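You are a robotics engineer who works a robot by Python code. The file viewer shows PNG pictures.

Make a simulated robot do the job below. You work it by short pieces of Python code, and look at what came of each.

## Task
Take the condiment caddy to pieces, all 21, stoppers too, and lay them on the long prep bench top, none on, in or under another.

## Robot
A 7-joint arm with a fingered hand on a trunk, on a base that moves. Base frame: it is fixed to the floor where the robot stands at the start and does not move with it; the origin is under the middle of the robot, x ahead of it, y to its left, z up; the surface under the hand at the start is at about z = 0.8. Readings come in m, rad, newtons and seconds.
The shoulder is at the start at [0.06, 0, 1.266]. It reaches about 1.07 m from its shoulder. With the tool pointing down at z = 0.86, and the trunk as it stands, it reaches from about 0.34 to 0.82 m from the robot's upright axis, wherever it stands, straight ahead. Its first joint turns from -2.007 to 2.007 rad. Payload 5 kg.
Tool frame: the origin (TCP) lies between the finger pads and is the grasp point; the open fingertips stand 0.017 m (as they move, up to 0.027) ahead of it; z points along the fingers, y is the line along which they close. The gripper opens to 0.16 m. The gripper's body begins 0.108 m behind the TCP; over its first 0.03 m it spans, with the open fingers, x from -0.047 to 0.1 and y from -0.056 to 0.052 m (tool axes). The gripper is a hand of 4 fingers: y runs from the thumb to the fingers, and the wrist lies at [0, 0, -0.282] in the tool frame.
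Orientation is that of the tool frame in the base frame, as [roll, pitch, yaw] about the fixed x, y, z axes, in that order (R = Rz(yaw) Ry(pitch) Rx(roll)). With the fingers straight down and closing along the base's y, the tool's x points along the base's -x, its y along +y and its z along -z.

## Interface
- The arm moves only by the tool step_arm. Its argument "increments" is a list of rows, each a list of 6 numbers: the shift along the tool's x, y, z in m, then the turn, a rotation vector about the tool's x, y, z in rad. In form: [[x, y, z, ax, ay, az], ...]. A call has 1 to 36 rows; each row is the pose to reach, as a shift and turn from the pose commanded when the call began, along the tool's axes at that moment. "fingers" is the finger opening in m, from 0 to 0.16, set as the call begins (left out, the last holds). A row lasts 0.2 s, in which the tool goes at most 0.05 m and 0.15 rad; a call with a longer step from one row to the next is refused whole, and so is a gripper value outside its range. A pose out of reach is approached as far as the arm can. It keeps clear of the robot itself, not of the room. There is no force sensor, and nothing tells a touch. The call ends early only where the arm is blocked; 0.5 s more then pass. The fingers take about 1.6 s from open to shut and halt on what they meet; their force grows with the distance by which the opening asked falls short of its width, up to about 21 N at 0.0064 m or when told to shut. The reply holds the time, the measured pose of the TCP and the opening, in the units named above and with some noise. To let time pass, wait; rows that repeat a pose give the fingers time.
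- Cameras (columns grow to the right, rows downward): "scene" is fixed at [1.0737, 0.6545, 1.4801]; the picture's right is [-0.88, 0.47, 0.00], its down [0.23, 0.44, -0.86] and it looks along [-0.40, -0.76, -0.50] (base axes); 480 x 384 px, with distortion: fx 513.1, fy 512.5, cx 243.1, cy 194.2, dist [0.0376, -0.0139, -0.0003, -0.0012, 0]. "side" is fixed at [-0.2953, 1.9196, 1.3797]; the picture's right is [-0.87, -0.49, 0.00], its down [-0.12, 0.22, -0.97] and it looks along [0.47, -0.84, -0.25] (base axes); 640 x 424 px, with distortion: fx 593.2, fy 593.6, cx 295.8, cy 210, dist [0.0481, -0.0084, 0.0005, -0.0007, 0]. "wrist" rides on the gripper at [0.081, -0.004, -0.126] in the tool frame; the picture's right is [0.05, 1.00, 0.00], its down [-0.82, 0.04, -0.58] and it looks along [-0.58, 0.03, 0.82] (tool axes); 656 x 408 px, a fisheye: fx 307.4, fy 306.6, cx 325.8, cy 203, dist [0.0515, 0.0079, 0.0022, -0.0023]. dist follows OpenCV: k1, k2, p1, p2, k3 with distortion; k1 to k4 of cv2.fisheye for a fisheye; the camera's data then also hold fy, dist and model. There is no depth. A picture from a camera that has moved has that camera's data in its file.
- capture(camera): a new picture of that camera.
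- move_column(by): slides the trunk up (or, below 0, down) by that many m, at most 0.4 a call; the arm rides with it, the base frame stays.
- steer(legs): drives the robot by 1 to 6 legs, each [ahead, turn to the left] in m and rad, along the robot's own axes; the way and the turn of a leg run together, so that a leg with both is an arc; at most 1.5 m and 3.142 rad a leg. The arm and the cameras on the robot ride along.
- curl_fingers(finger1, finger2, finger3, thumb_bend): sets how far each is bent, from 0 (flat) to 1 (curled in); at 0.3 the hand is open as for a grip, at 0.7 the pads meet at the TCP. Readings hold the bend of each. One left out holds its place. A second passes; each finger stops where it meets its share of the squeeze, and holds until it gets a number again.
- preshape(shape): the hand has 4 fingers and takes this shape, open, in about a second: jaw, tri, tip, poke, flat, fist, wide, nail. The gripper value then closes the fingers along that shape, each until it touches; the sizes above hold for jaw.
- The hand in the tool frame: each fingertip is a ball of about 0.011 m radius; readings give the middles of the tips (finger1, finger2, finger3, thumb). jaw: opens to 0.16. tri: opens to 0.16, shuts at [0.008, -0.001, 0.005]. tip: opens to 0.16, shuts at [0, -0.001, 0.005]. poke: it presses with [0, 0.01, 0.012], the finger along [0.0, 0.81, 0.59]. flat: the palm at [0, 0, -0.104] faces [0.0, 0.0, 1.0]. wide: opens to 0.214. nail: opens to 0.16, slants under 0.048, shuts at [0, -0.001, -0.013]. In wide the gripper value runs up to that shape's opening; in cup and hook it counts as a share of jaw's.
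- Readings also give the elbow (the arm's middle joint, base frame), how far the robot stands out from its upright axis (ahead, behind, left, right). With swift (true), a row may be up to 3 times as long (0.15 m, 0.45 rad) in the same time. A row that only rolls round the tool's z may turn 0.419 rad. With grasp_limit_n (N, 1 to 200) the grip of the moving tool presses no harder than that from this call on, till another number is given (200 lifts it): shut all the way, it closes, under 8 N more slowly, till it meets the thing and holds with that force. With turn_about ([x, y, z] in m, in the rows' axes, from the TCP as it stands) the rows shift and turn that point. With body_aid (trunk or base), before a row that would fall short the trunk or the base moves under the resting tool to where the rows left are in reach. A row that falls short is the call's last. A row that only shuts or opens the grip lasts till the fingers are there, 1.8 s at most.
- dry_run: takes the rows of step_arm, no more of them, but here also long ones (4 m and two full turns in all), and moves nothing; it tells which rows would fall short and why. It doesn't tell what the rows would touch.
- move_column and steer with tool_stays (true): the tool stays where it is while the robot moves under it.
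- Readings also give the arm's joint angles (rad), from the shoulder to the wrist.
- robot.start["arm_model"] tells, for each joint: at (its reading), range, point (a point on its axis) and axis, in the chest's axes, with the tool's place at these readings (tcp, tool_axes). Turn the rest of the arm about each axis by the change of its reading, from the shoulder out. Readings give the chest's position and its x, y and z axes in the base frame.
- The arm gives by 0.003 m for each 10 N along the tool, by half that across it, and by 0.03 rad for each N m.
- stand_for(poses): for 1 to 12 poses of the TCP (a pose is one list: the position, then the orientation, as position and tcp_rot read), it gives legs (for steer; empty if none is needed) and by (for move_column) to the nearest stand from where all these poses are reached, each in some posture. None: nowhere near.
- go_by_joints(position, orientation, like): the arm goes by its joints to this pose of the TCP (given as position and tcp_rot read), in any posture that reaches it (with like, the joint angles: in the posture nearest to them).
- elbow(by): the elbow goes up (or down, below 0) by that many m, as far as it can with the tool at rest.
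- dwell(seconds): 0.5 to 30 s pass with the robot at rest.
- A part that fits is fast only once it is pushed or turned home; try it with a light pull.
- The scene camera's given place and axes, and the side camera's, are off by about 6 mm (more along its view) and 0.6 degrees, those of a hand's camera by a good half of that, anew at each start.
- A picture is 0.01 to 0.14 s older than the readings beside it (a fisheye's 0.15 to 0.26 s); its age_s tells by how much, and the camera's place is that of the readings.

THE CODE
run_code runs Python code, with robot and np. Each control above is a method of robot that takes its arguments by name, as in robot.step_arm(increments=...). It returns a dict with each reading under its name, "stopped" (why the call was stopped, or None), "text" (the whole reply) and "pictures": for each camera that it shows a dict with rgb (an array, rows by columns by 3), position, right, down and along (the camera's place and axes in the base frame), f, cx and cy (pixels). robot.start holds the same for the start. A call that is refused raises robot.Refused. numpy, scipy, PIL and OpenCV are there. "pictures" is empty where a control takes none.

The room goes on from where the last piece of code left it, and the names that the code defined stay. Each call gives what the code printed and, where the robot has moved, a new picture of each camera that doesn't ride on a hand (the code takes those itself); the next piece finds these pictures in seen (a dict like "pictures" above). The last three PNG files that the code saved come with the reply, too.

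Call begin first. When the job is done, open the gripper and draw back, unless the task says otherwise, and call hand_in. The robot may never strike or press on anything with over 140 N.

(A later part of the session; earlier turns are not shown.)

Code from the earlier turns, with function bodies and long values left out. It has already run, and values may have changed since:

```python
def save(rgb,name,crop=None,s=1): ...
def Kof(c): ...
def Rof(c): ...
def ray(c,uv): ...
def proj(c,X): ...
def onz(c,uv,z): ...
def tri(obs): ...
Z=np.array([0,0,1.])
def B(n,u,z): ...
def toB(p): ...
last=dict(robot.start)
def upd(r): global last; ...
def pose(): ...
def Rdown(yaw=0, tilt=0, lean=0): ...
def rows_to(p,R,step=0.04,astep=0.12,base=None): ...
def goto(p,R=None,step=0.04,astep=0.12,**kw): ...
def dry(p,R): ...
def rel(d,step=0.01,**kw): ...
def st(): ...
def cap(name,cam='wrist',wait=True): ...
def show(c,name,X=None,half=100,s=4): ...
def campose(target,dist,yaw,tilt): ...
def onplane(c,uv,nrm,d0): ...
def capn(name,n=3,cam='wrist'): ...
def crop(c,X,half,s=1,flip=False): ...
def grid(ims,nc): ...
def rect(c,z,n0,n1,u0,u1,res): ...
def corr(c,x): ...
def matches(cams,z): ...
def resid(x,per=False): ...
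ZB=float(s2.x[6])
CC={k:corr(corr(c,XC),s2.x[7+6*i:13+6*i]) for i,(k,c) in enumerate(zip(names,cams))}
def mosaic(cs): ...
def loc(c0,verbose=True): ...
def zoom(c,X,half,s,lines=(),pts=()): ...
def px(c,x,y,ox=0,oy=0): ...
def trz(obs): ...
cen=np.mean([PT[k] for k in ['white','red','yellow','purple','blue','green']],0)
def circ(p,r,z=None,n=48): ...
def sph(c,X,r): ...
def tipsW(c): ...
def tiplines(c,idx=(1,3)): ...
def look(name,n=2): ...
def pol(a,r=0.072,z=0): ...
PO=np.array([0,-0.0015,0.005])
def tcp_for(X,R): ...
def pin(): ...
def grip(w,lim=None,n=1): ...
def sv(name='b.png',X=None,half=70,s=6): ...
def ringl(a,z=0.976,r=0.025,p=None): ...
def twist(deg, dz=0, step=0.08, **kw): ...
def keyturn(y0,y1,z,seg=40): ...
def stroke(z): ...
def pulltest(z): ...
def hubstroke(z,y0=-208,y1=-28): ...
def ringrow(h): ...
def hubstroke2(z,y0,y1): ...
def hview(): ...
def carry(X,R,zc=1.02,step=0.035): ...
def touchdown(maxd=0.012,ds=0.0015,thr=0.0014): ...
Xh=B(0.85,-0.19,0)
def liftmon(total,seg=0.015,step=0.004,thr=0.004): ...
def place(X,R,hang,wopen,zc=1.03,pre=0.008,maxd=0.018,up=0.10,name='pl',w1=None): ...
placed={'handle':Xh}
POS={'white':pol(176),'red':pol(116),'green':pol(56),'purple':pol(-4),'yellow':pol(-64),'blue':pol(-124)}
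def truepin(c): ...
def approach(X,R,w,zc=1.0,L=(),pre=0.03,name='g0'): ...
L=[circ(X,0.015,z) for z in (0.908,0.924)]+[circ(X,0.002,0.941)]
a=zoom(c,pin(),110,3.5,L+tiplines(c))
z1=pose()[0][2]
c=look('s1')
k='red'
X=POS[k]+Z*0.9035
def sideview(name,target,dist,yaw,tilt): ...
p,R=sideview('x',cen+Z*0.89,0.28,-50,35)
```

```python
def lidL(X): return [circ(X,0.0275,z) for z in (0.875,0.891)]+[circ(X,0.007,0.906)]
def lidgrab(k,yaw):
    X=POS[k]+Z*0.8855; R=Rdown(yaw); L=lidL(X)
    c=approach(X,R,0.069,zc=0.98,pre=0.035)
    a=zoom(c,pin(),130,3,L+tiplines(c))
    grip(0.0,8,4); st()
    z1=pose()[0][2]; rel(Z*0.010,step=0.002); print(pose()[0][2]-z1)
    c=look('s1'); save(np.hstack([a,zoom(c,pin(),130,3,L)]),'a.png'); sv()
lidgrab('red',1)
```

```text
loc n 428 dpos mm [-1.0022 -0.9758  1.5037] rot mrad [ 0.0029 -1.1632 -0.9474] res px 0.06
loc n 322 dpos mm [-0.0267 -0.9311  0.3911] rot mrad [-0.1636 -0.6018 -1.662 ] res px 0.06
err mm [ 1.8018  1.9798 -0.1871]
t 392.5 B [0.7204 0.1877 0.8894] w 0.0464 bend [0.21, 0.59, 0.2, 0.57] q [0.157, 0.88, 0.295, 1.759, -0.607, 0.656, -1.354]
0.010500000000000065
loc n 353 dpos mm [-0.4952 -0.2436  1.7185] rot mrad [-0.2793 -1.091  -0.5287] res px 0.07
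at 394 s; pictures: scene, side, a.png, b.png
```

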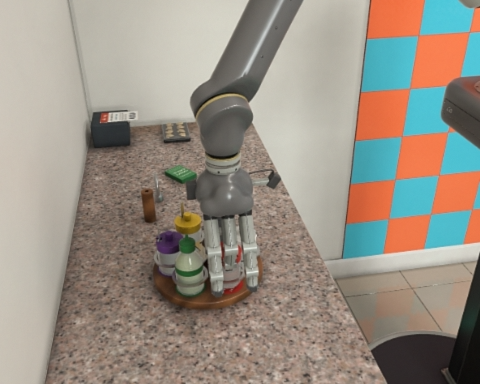

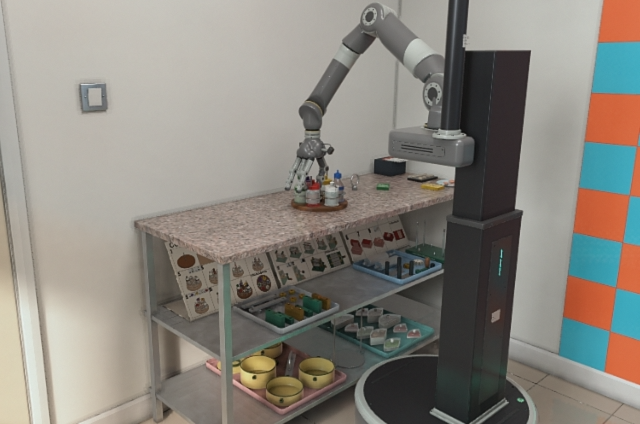

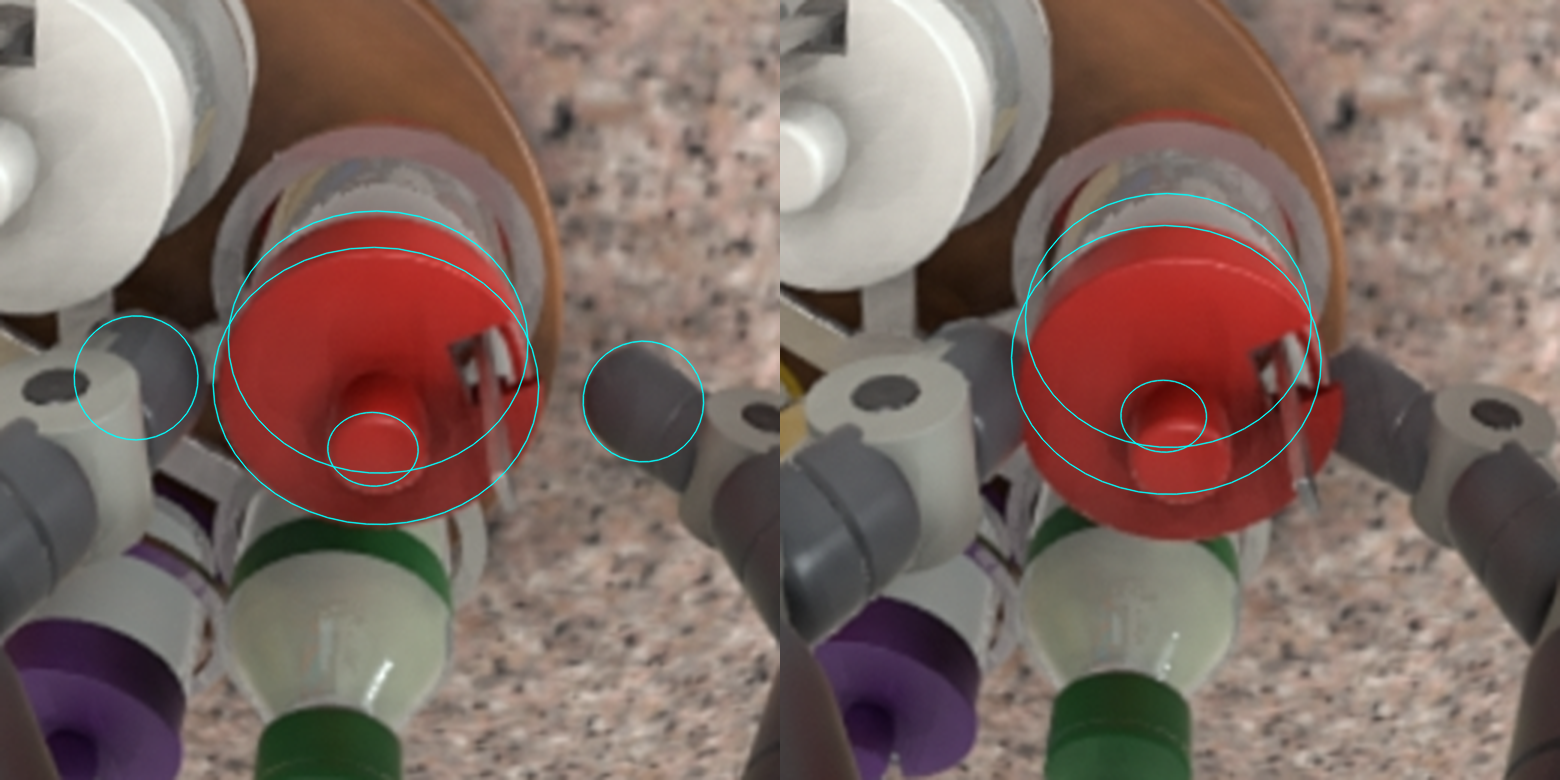

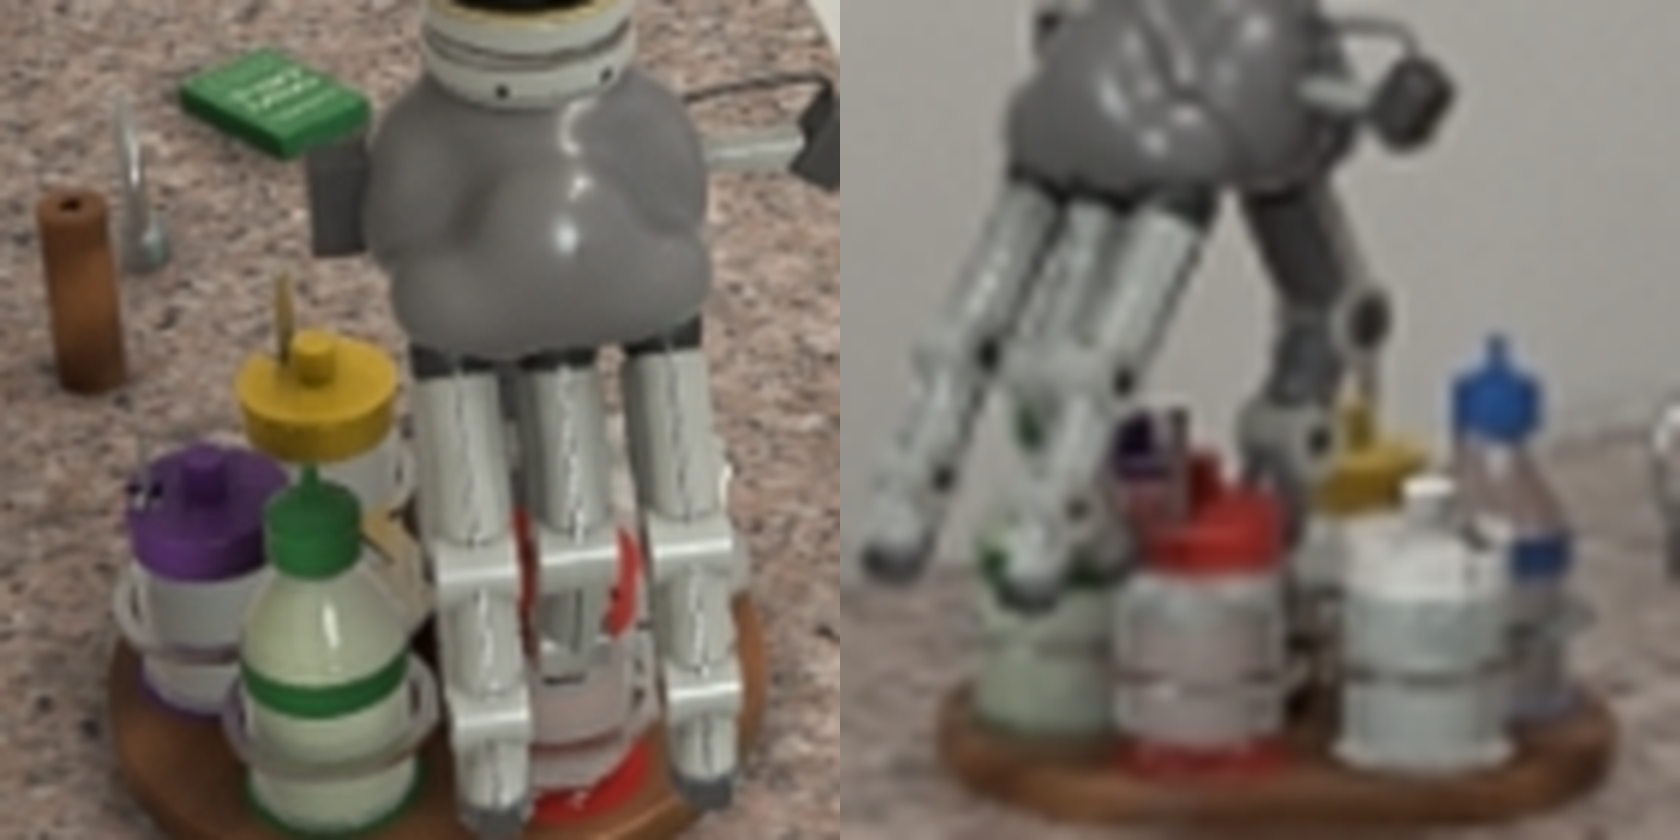

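```python
print(last['fingertips'])
rel(-Z*0.010,step=0.002); grip(0.058,200,2); grip(0.069,200,1); rel(Z*0.08,step=0.02)
k='red'
X=POS[k]+Z*0.9030; R=Rdown(-39); L=lidL(X)
c=approach(X,R,0.028,zc=0.98,pre=0.04)
a=zoom(c,pin(),110,3.5,L+tiplines(c))
save(a,'a.png'); sv()
```

```text
[[0.0298, 0.0993, 0.0038], [0.0001, 0.0317, 0.0057], [-0.0297, 0.0993, 0.0033], [-0.0007, -0.0377, 0.0042]]
  miss [-0.0012  0.0025 -0.0016] 0.008
loc n 488 dpos mm [ 1.2352  0.8834 -0.1952] rot mrad [ 0.4679 -0.8303 -0.4709] res px 0.05
loc n 380 dpos mm [0.505  0.6535 1.7574] rot mrad [ 2.9572 -0.6626 -0.3207] res px 0.05
err mm [-1.4616  0.4768  2.5124]
at 406 s; pictures: scene, side, a.png, b.png
```

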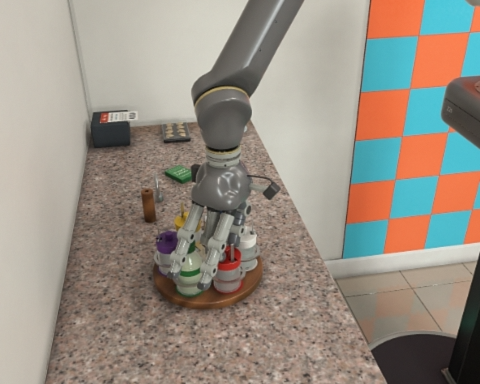

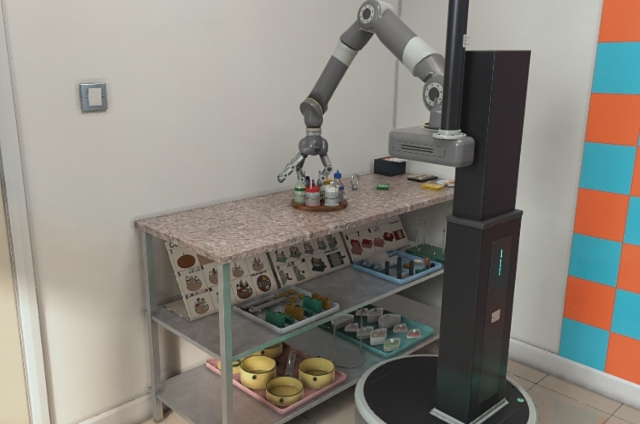

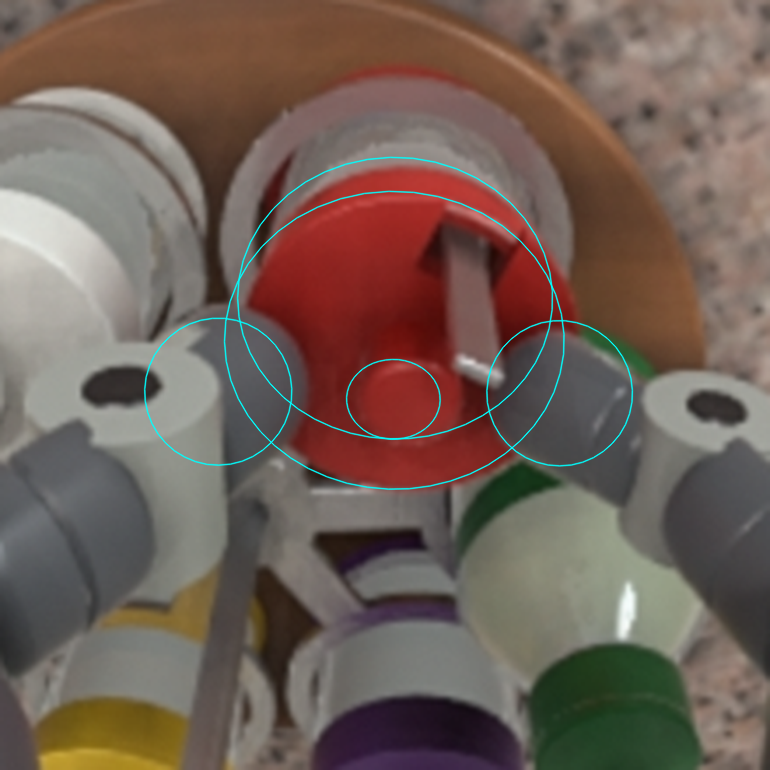

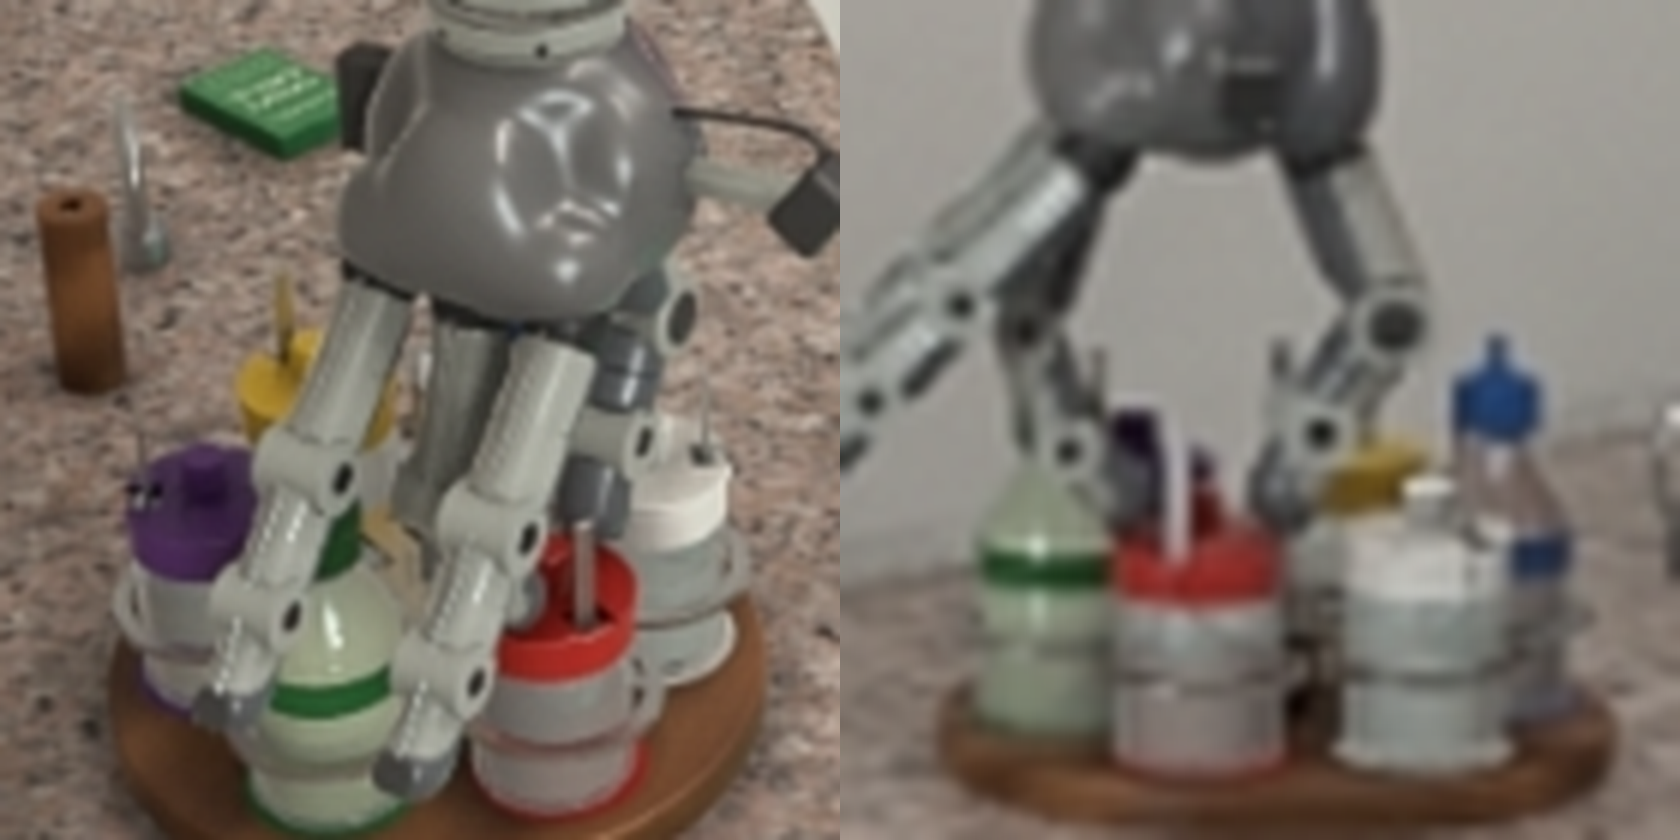

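```python
rel(-Z*0.002+R[:,1]*0.002-R[:,0]*0.001)
grip(0.0,6,4); st()
c=look('s0'); a=zoom(c,pin(),110,3.5,L); print(toB(truepin(c)))
z1=pose()[0][2]; rel(Z*0.010,step=0.002); print(pose()[0][2]-z1); st()
c=look('s1'); save(np.hstack([a,zoom(c,pin(),110,3.5,L)]),'a.png'); sv()
```

```text
t 408.5 B [0.7209 0.1862 0.9081] w 0.0199 bend [0.08, 0.68, 0.1, 0.64] q [0.077, 0.827, 0.185, 1.761, -0.417, 0.672, -0.815]
loc n 376 dpos mm [-0.626   0.1156  1.3156] rot mrad [ 0.7943 -0.4742  1.0032] res px 0.05
[0.7192 0.1851 0.9043]
0.009000000000000008
t 410.3 B [0.7196 0.1858 0.917 ] w 0.0198 bend [0.22, 0.68, 0.28, 0.64] q [0.08, 0.81, 0.188, 1.766, -0.417, 0.686, -0.824]
loc n 406 dpos mm [0.1366 0.3933 0.4437] rot mrad [ 0.0146 -0.3359 -1.1465] res px 0.05
at 411 s; pictures: scene, side, a.png, b.png
```

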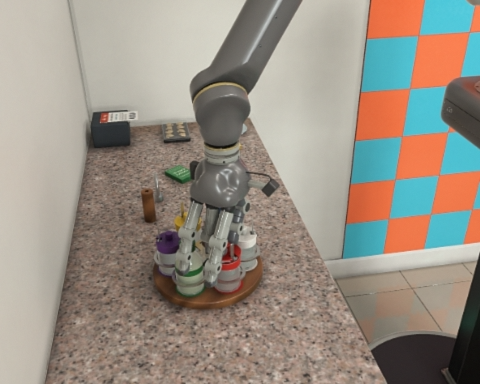

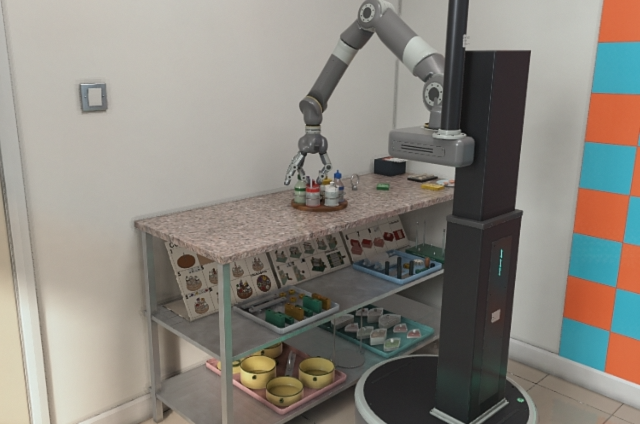

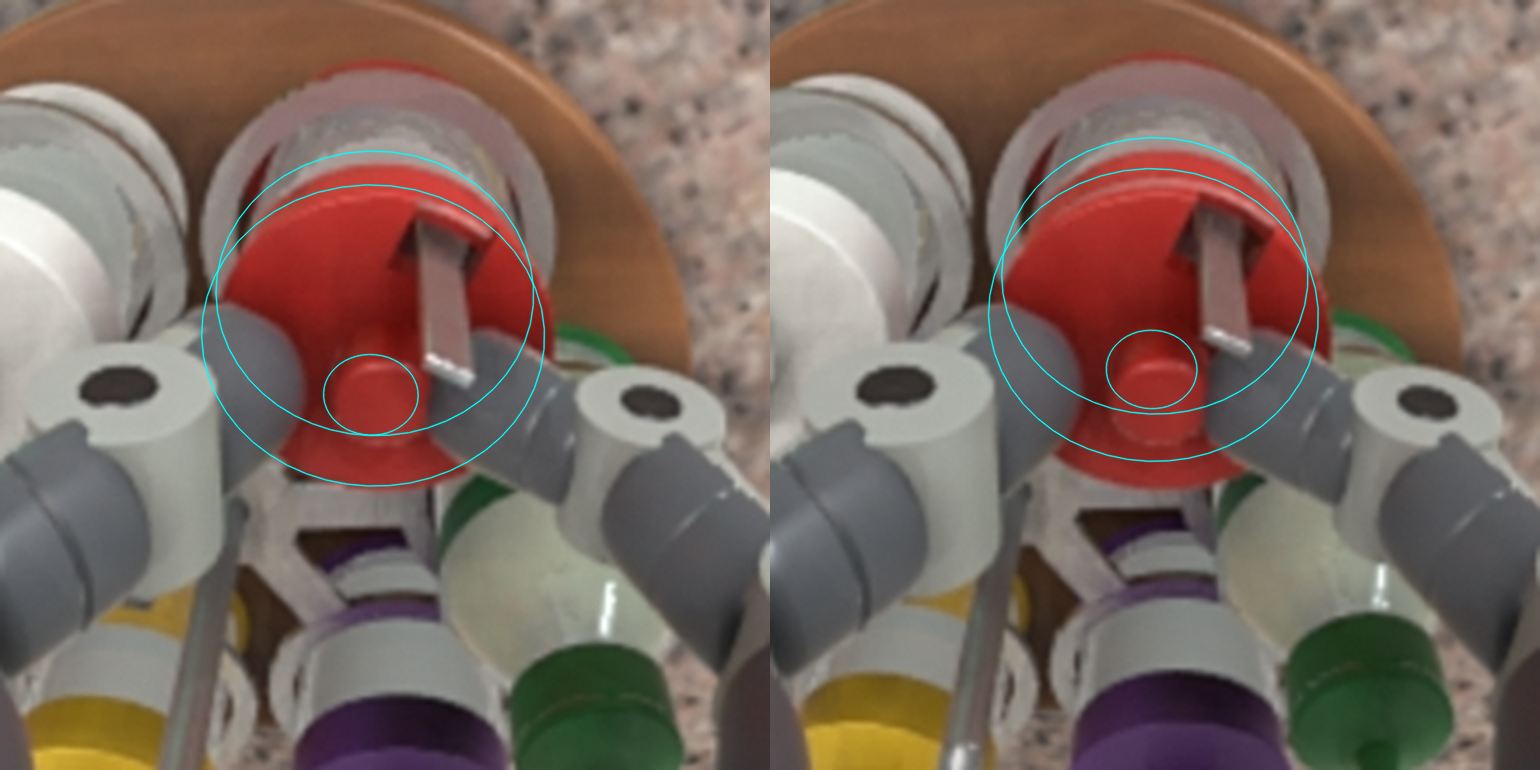

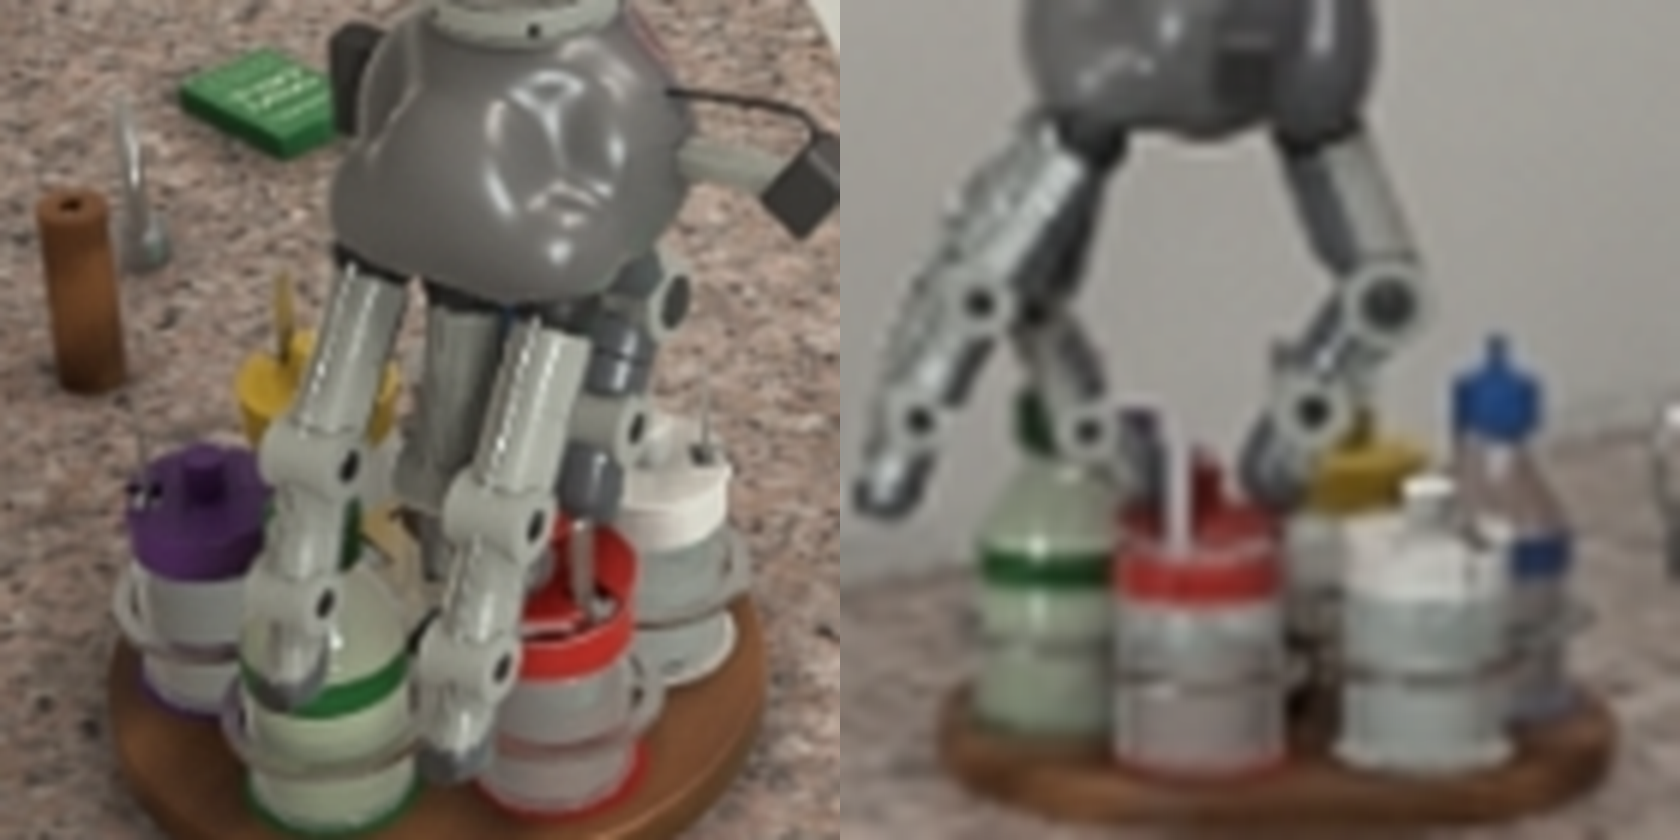

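```python
print(last['fingertips'])
grip(0.0,12,4); st(); print(last['fingertips'])
c=look('s1'); save(zoom(c,pin(),70,7,tiplines(c)),'a.png'); sv(X=pin(),half=40,s=10)
```

```text
[[0.0306, 0.0995, 0.0033], [0.0, 0.0158, 0.004], [-0.0305, 0.0941, 0.0042], [-0.0011, -0.0268, 0.0042]]
t 411.8 B [0.7195 0.1858 0.9168] w 0.0187 bend [0.24, 0.69, 0.27, 0.64] q [0.08, 0.812, 0.188, 1.766, -0.417, 0.688, -0.824]
[[0.0302, 0.0976, 0.0027], [-0.001, 0.0141, 0.005], [-0.0293, 0.095, 0.004], [-0.0002, -0.0261, 0.0045]]
loc n 403 dpos mm [0.2004 0.4226 0.4667] rot mrad [ 0.0839 -0.3635 -1.1252] res px 0.05
at 412 s; pictures: scene, side, a.png, b.png
```

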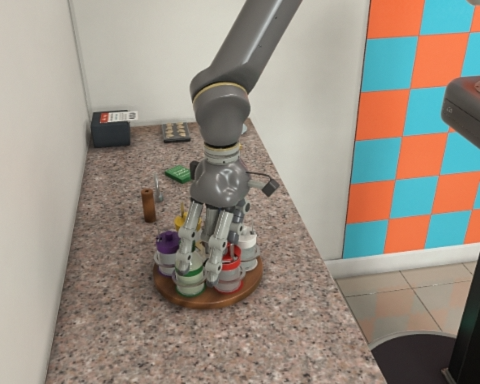

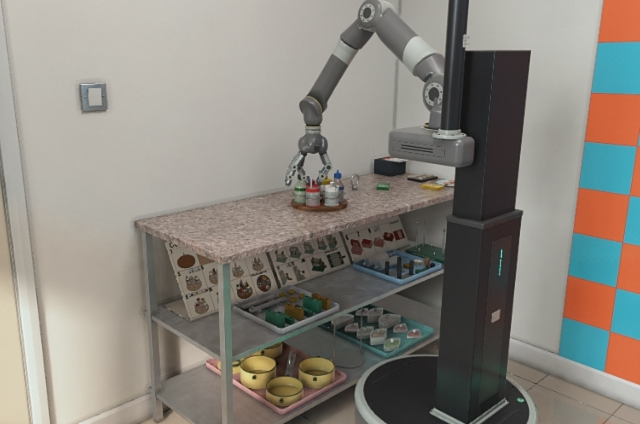

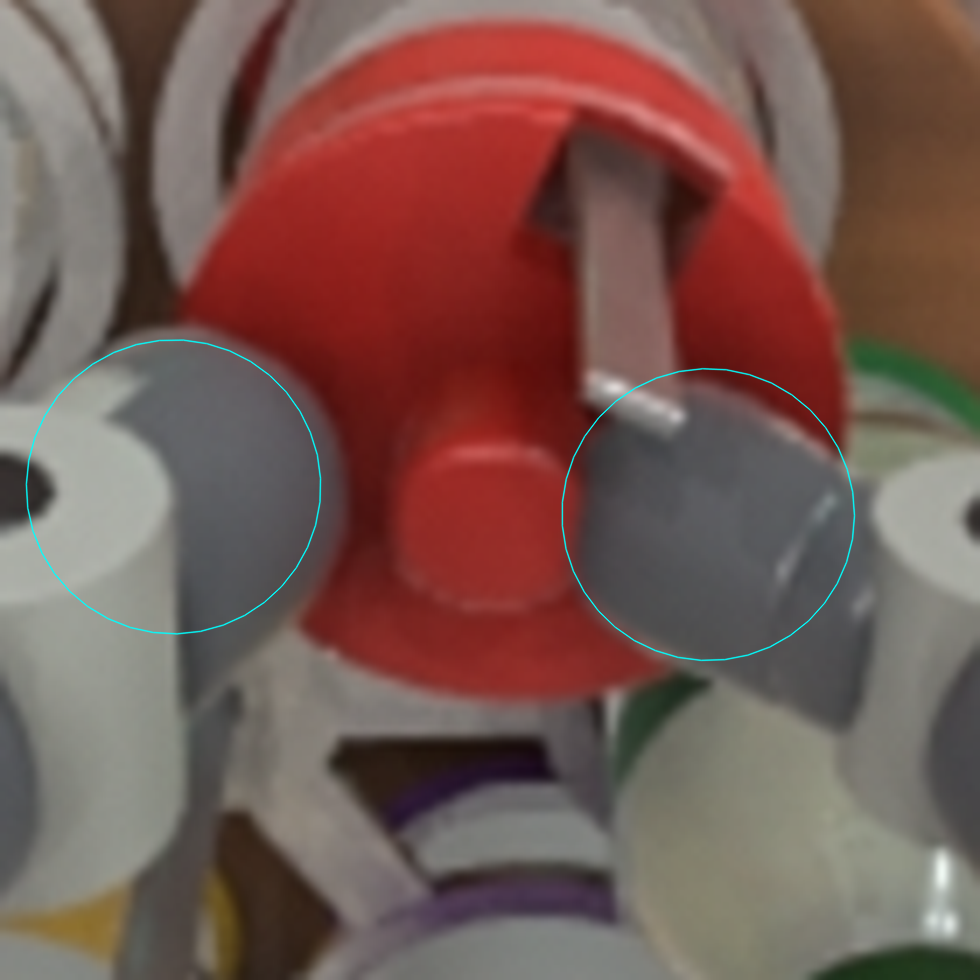

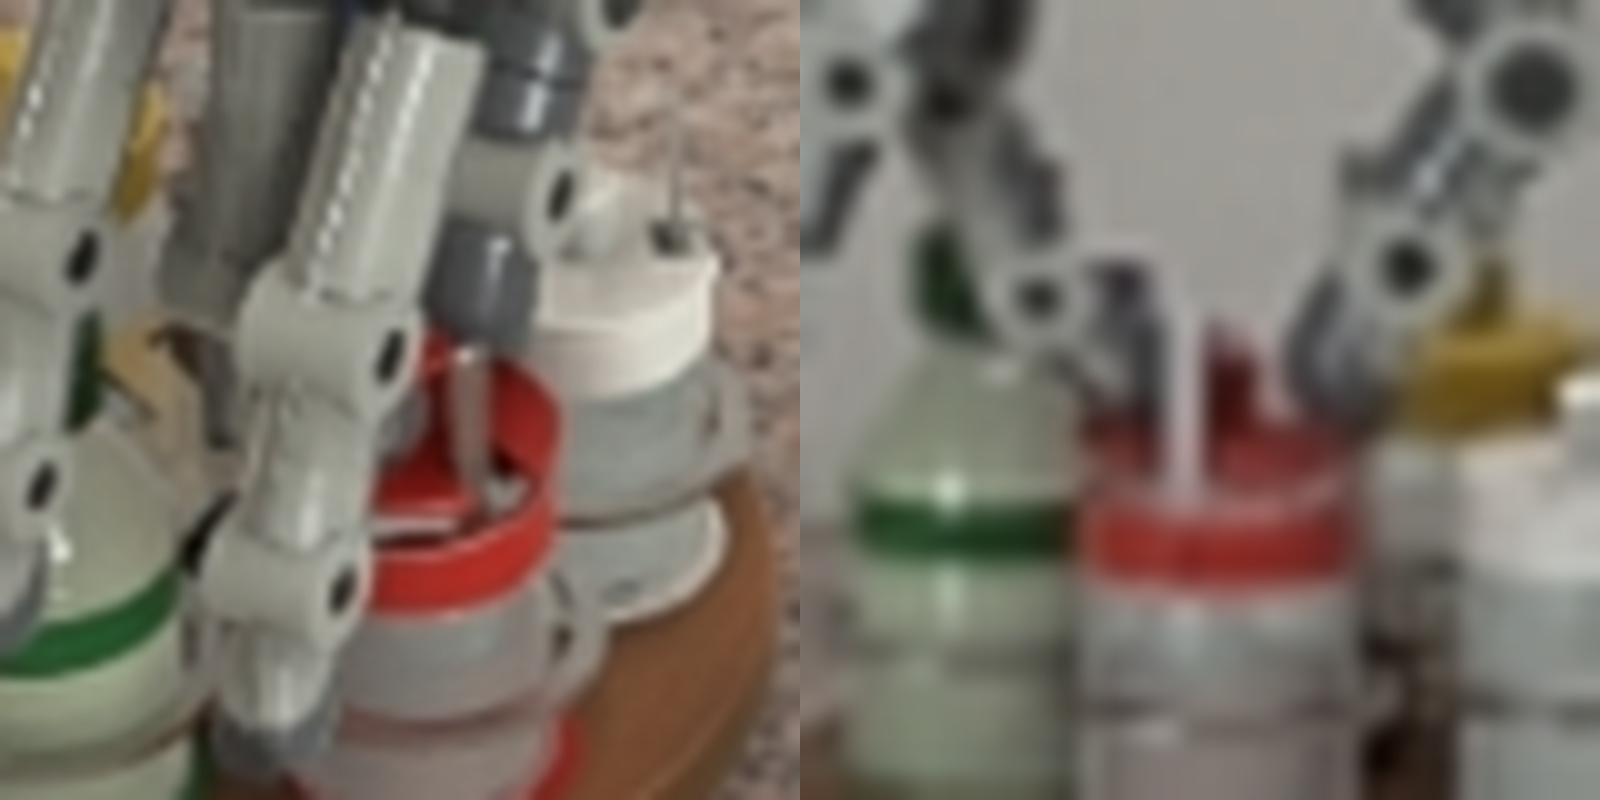

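```python
rel(-Z*0.009,step=0.002); grip(0.027,200,2); rel(Z*0.02,step=0.005)
c=look('s1'); a=zoom(c,POS['red']+Z*0.9,70,6,lidL(POS['red'])); 
rel(Z*0.03,step=0.01); grip(0.022,200,2)
c=look('s2'); b=zoom(c,POS['red']+Z*0.9,70,6,lidL(POS['red'])); 
save(np.hstack([a,b]),'a.png'); sv(X=pin()-Z*0.03,half=50,s=8)
```

```text
loc n 432 dpos mm [ 0.3946 -0.2663  0.8686] rot mrad [1.8128 0.5812 0.7702] res px 0.05
loc n 507 dpos mm [-0.2988  0.2533  0.4836] rot mrad [ 0.5876  0.319  -0.7553] res px 0.05
at 420 s; pictures: scene, side, a.png, b.png
```

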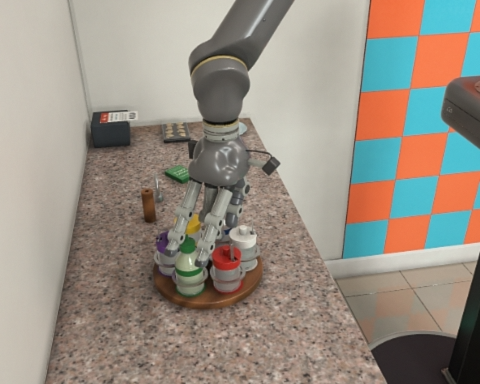

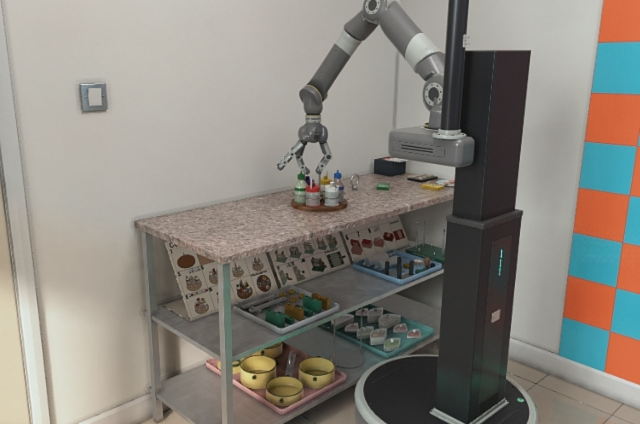

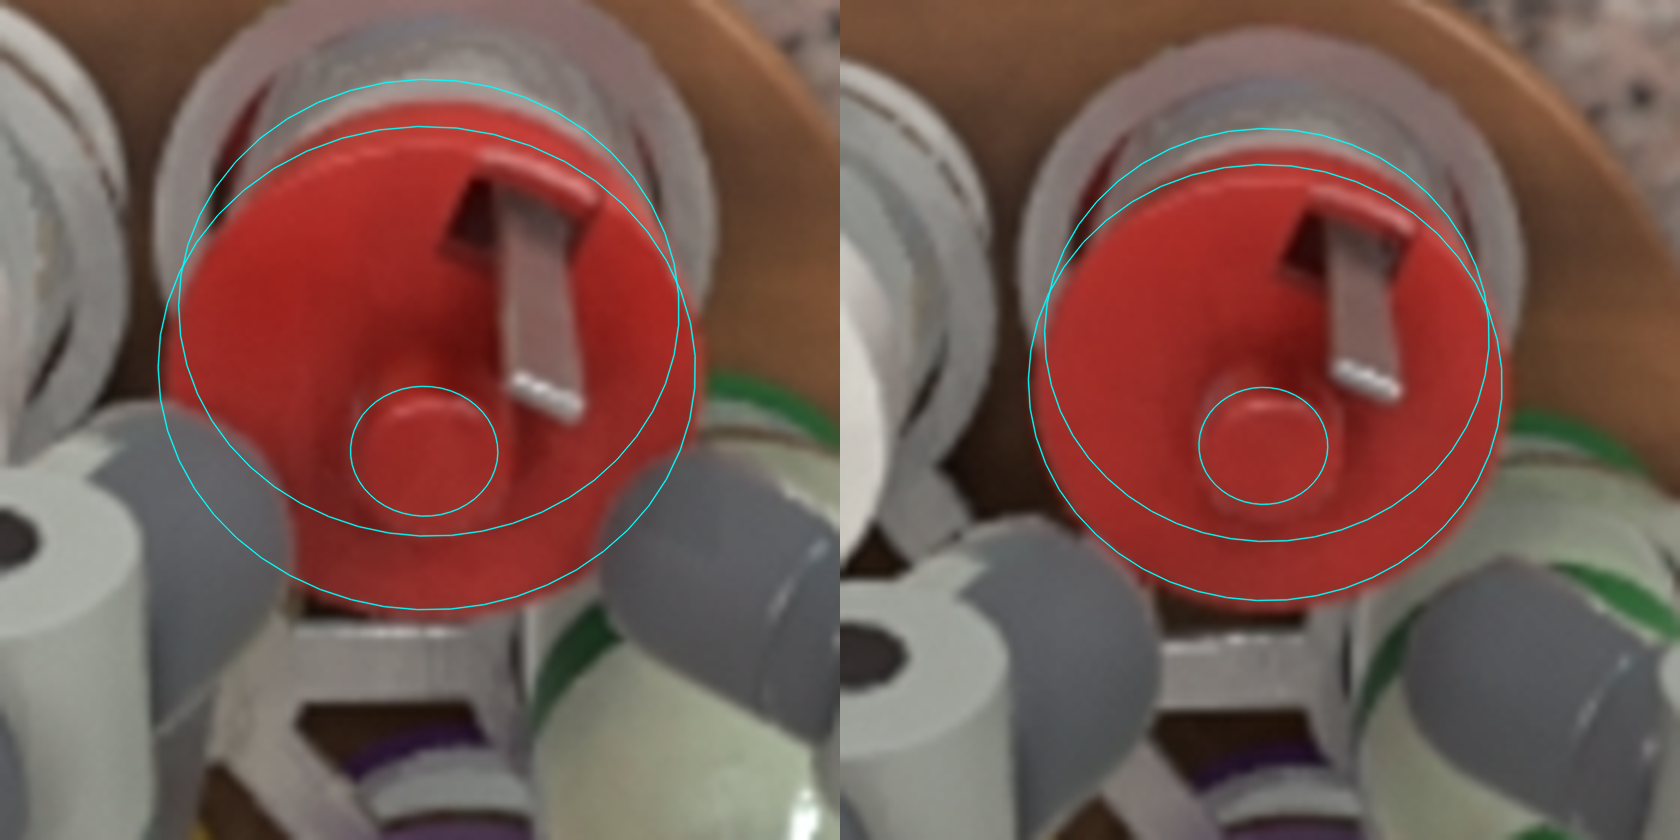

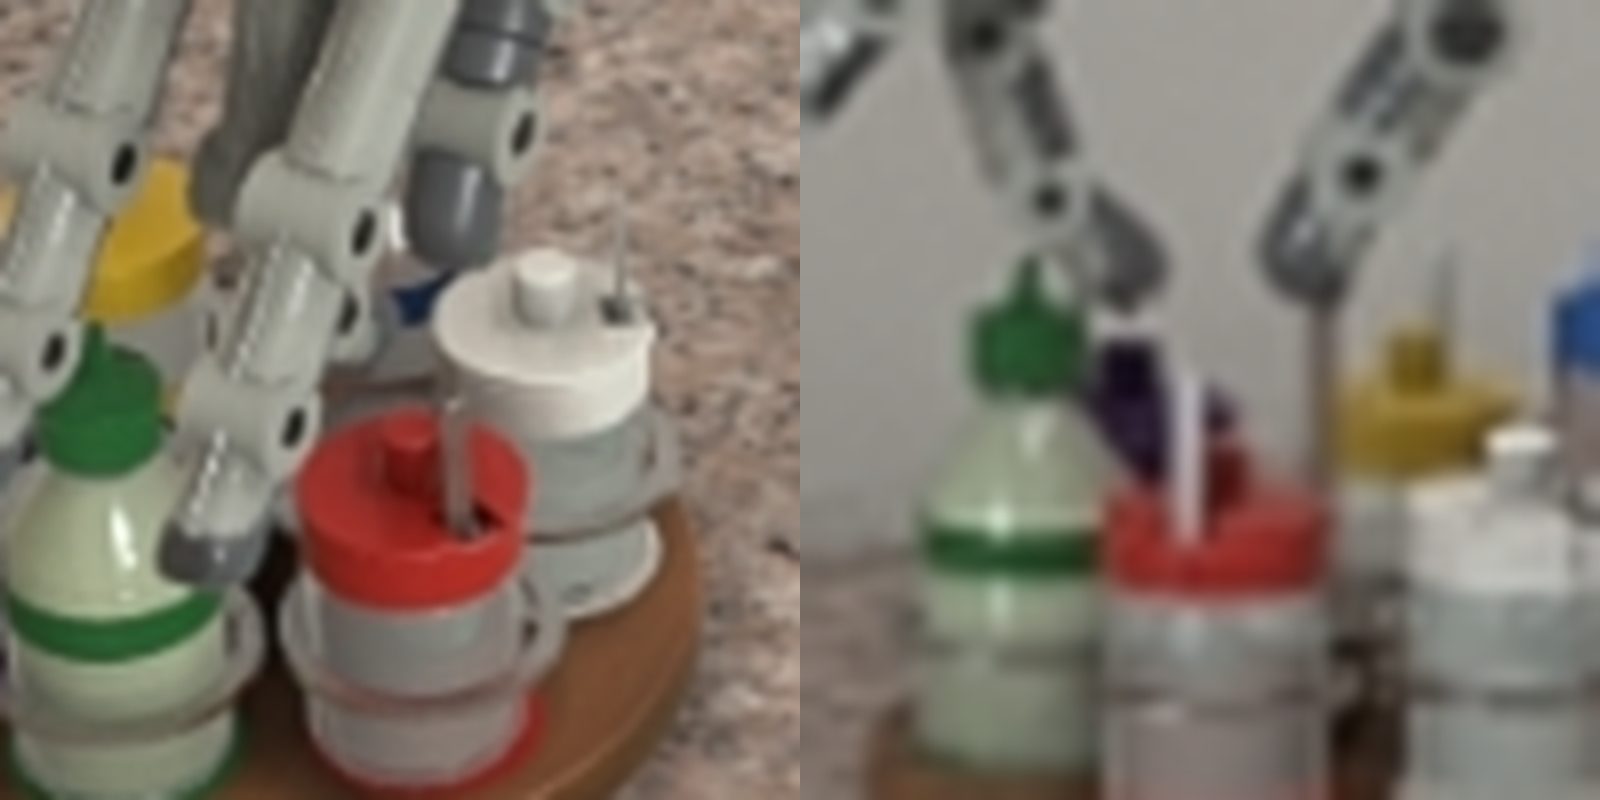

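```python
def settle(X,R,name='g0',tol=0.0008,tries=3):
    for i in range(tries):
        c=look(name); e=np.array(X)-truepin(c)
        if np.linalg.norm(e)<tol: break
        if i<tries-1: rel(e,step=0.01)
    print('settled err mm',toB(-e)*1000); return c
_loc=loc
def loc(c0,verbose=False): return _loc(c0,verbose)
c=CC['s2']; Xk=onz(c,[px(c,1272-840,460)],0.906)[0]; print(toB(Xk),toB(POS['red']))
R=Rdown(-39)
goto(tcp_for(Xk+Z*0.012,R),R,step=0.01)
c=settle(Xk+Z*0.0,R,tries=4)
a=zoom(c,pin(),80,5,tiplines(c))
grip(0.0,6,4); st(); print(last['fingertips'])
c=look('s0'); save(np.hstack([a,zoom(c,pin(),80,5,tiplines(c))]),'a.png')
```

```text
[0.7204 0.1833 0.906 ] [0.7185 0.1834 0.    ]
settled err mm [-1.7586 -0.8241  0.0919]
t 426.1 B [0.7201 0.183  0.91  ] w 0.0104 bend [0.15, 0.67, 0.15, 0.68] q [0.072, 0.82, 0.178, 1.768, -0.419, 0.667, -0.805]
[[0.0301, 0.1089, -0.003], [0.0001, 0.0174, 0.006], [-0.03, 0.1092, -0.0033], [0.0002, -0.0177, 0.0048]]
at 427 s; pictures: scene, side, a.png
```

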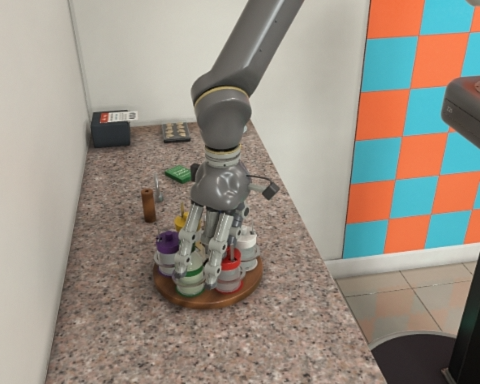

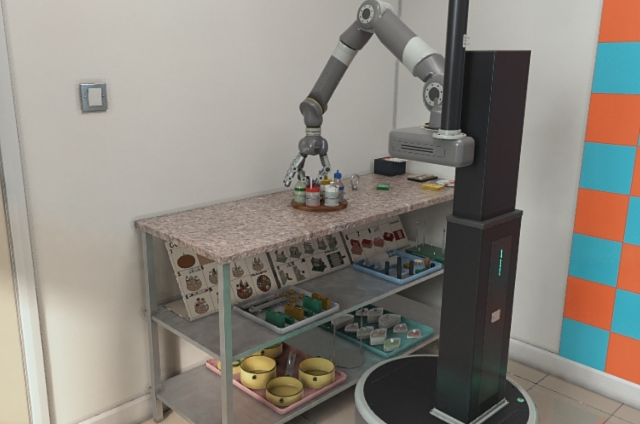

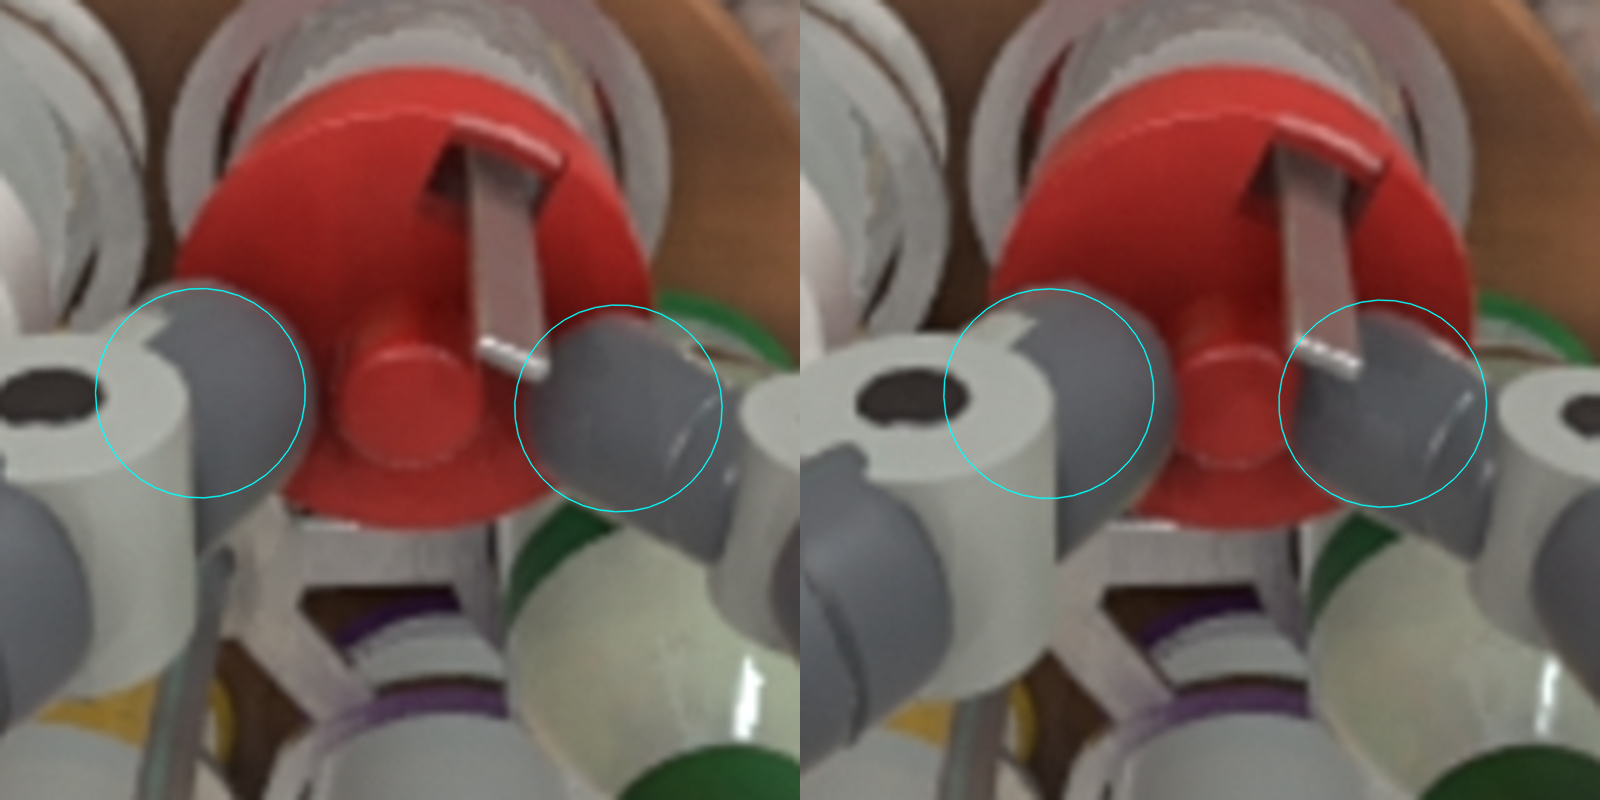

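```python
liftmon(0.012,seg=0.012,step=0.002)
c=look('s0'); a=zoom(c,pin(),80,5)
liftmon(0.045,step=0.003)
c=look('s1'); save(np.hstack([a,zoom(c,pin(),80,5)]),'a.png'); sv(X=pin()-Z*0.03,half=50,s=8)
```

```text
[(1.7, 0.0104)]
[(0.2, 0.0104), (-0.7, 0.0104), (-0.5, 0.0104)]
at 433 s; pictures: scene, side, a.png, b.png
```

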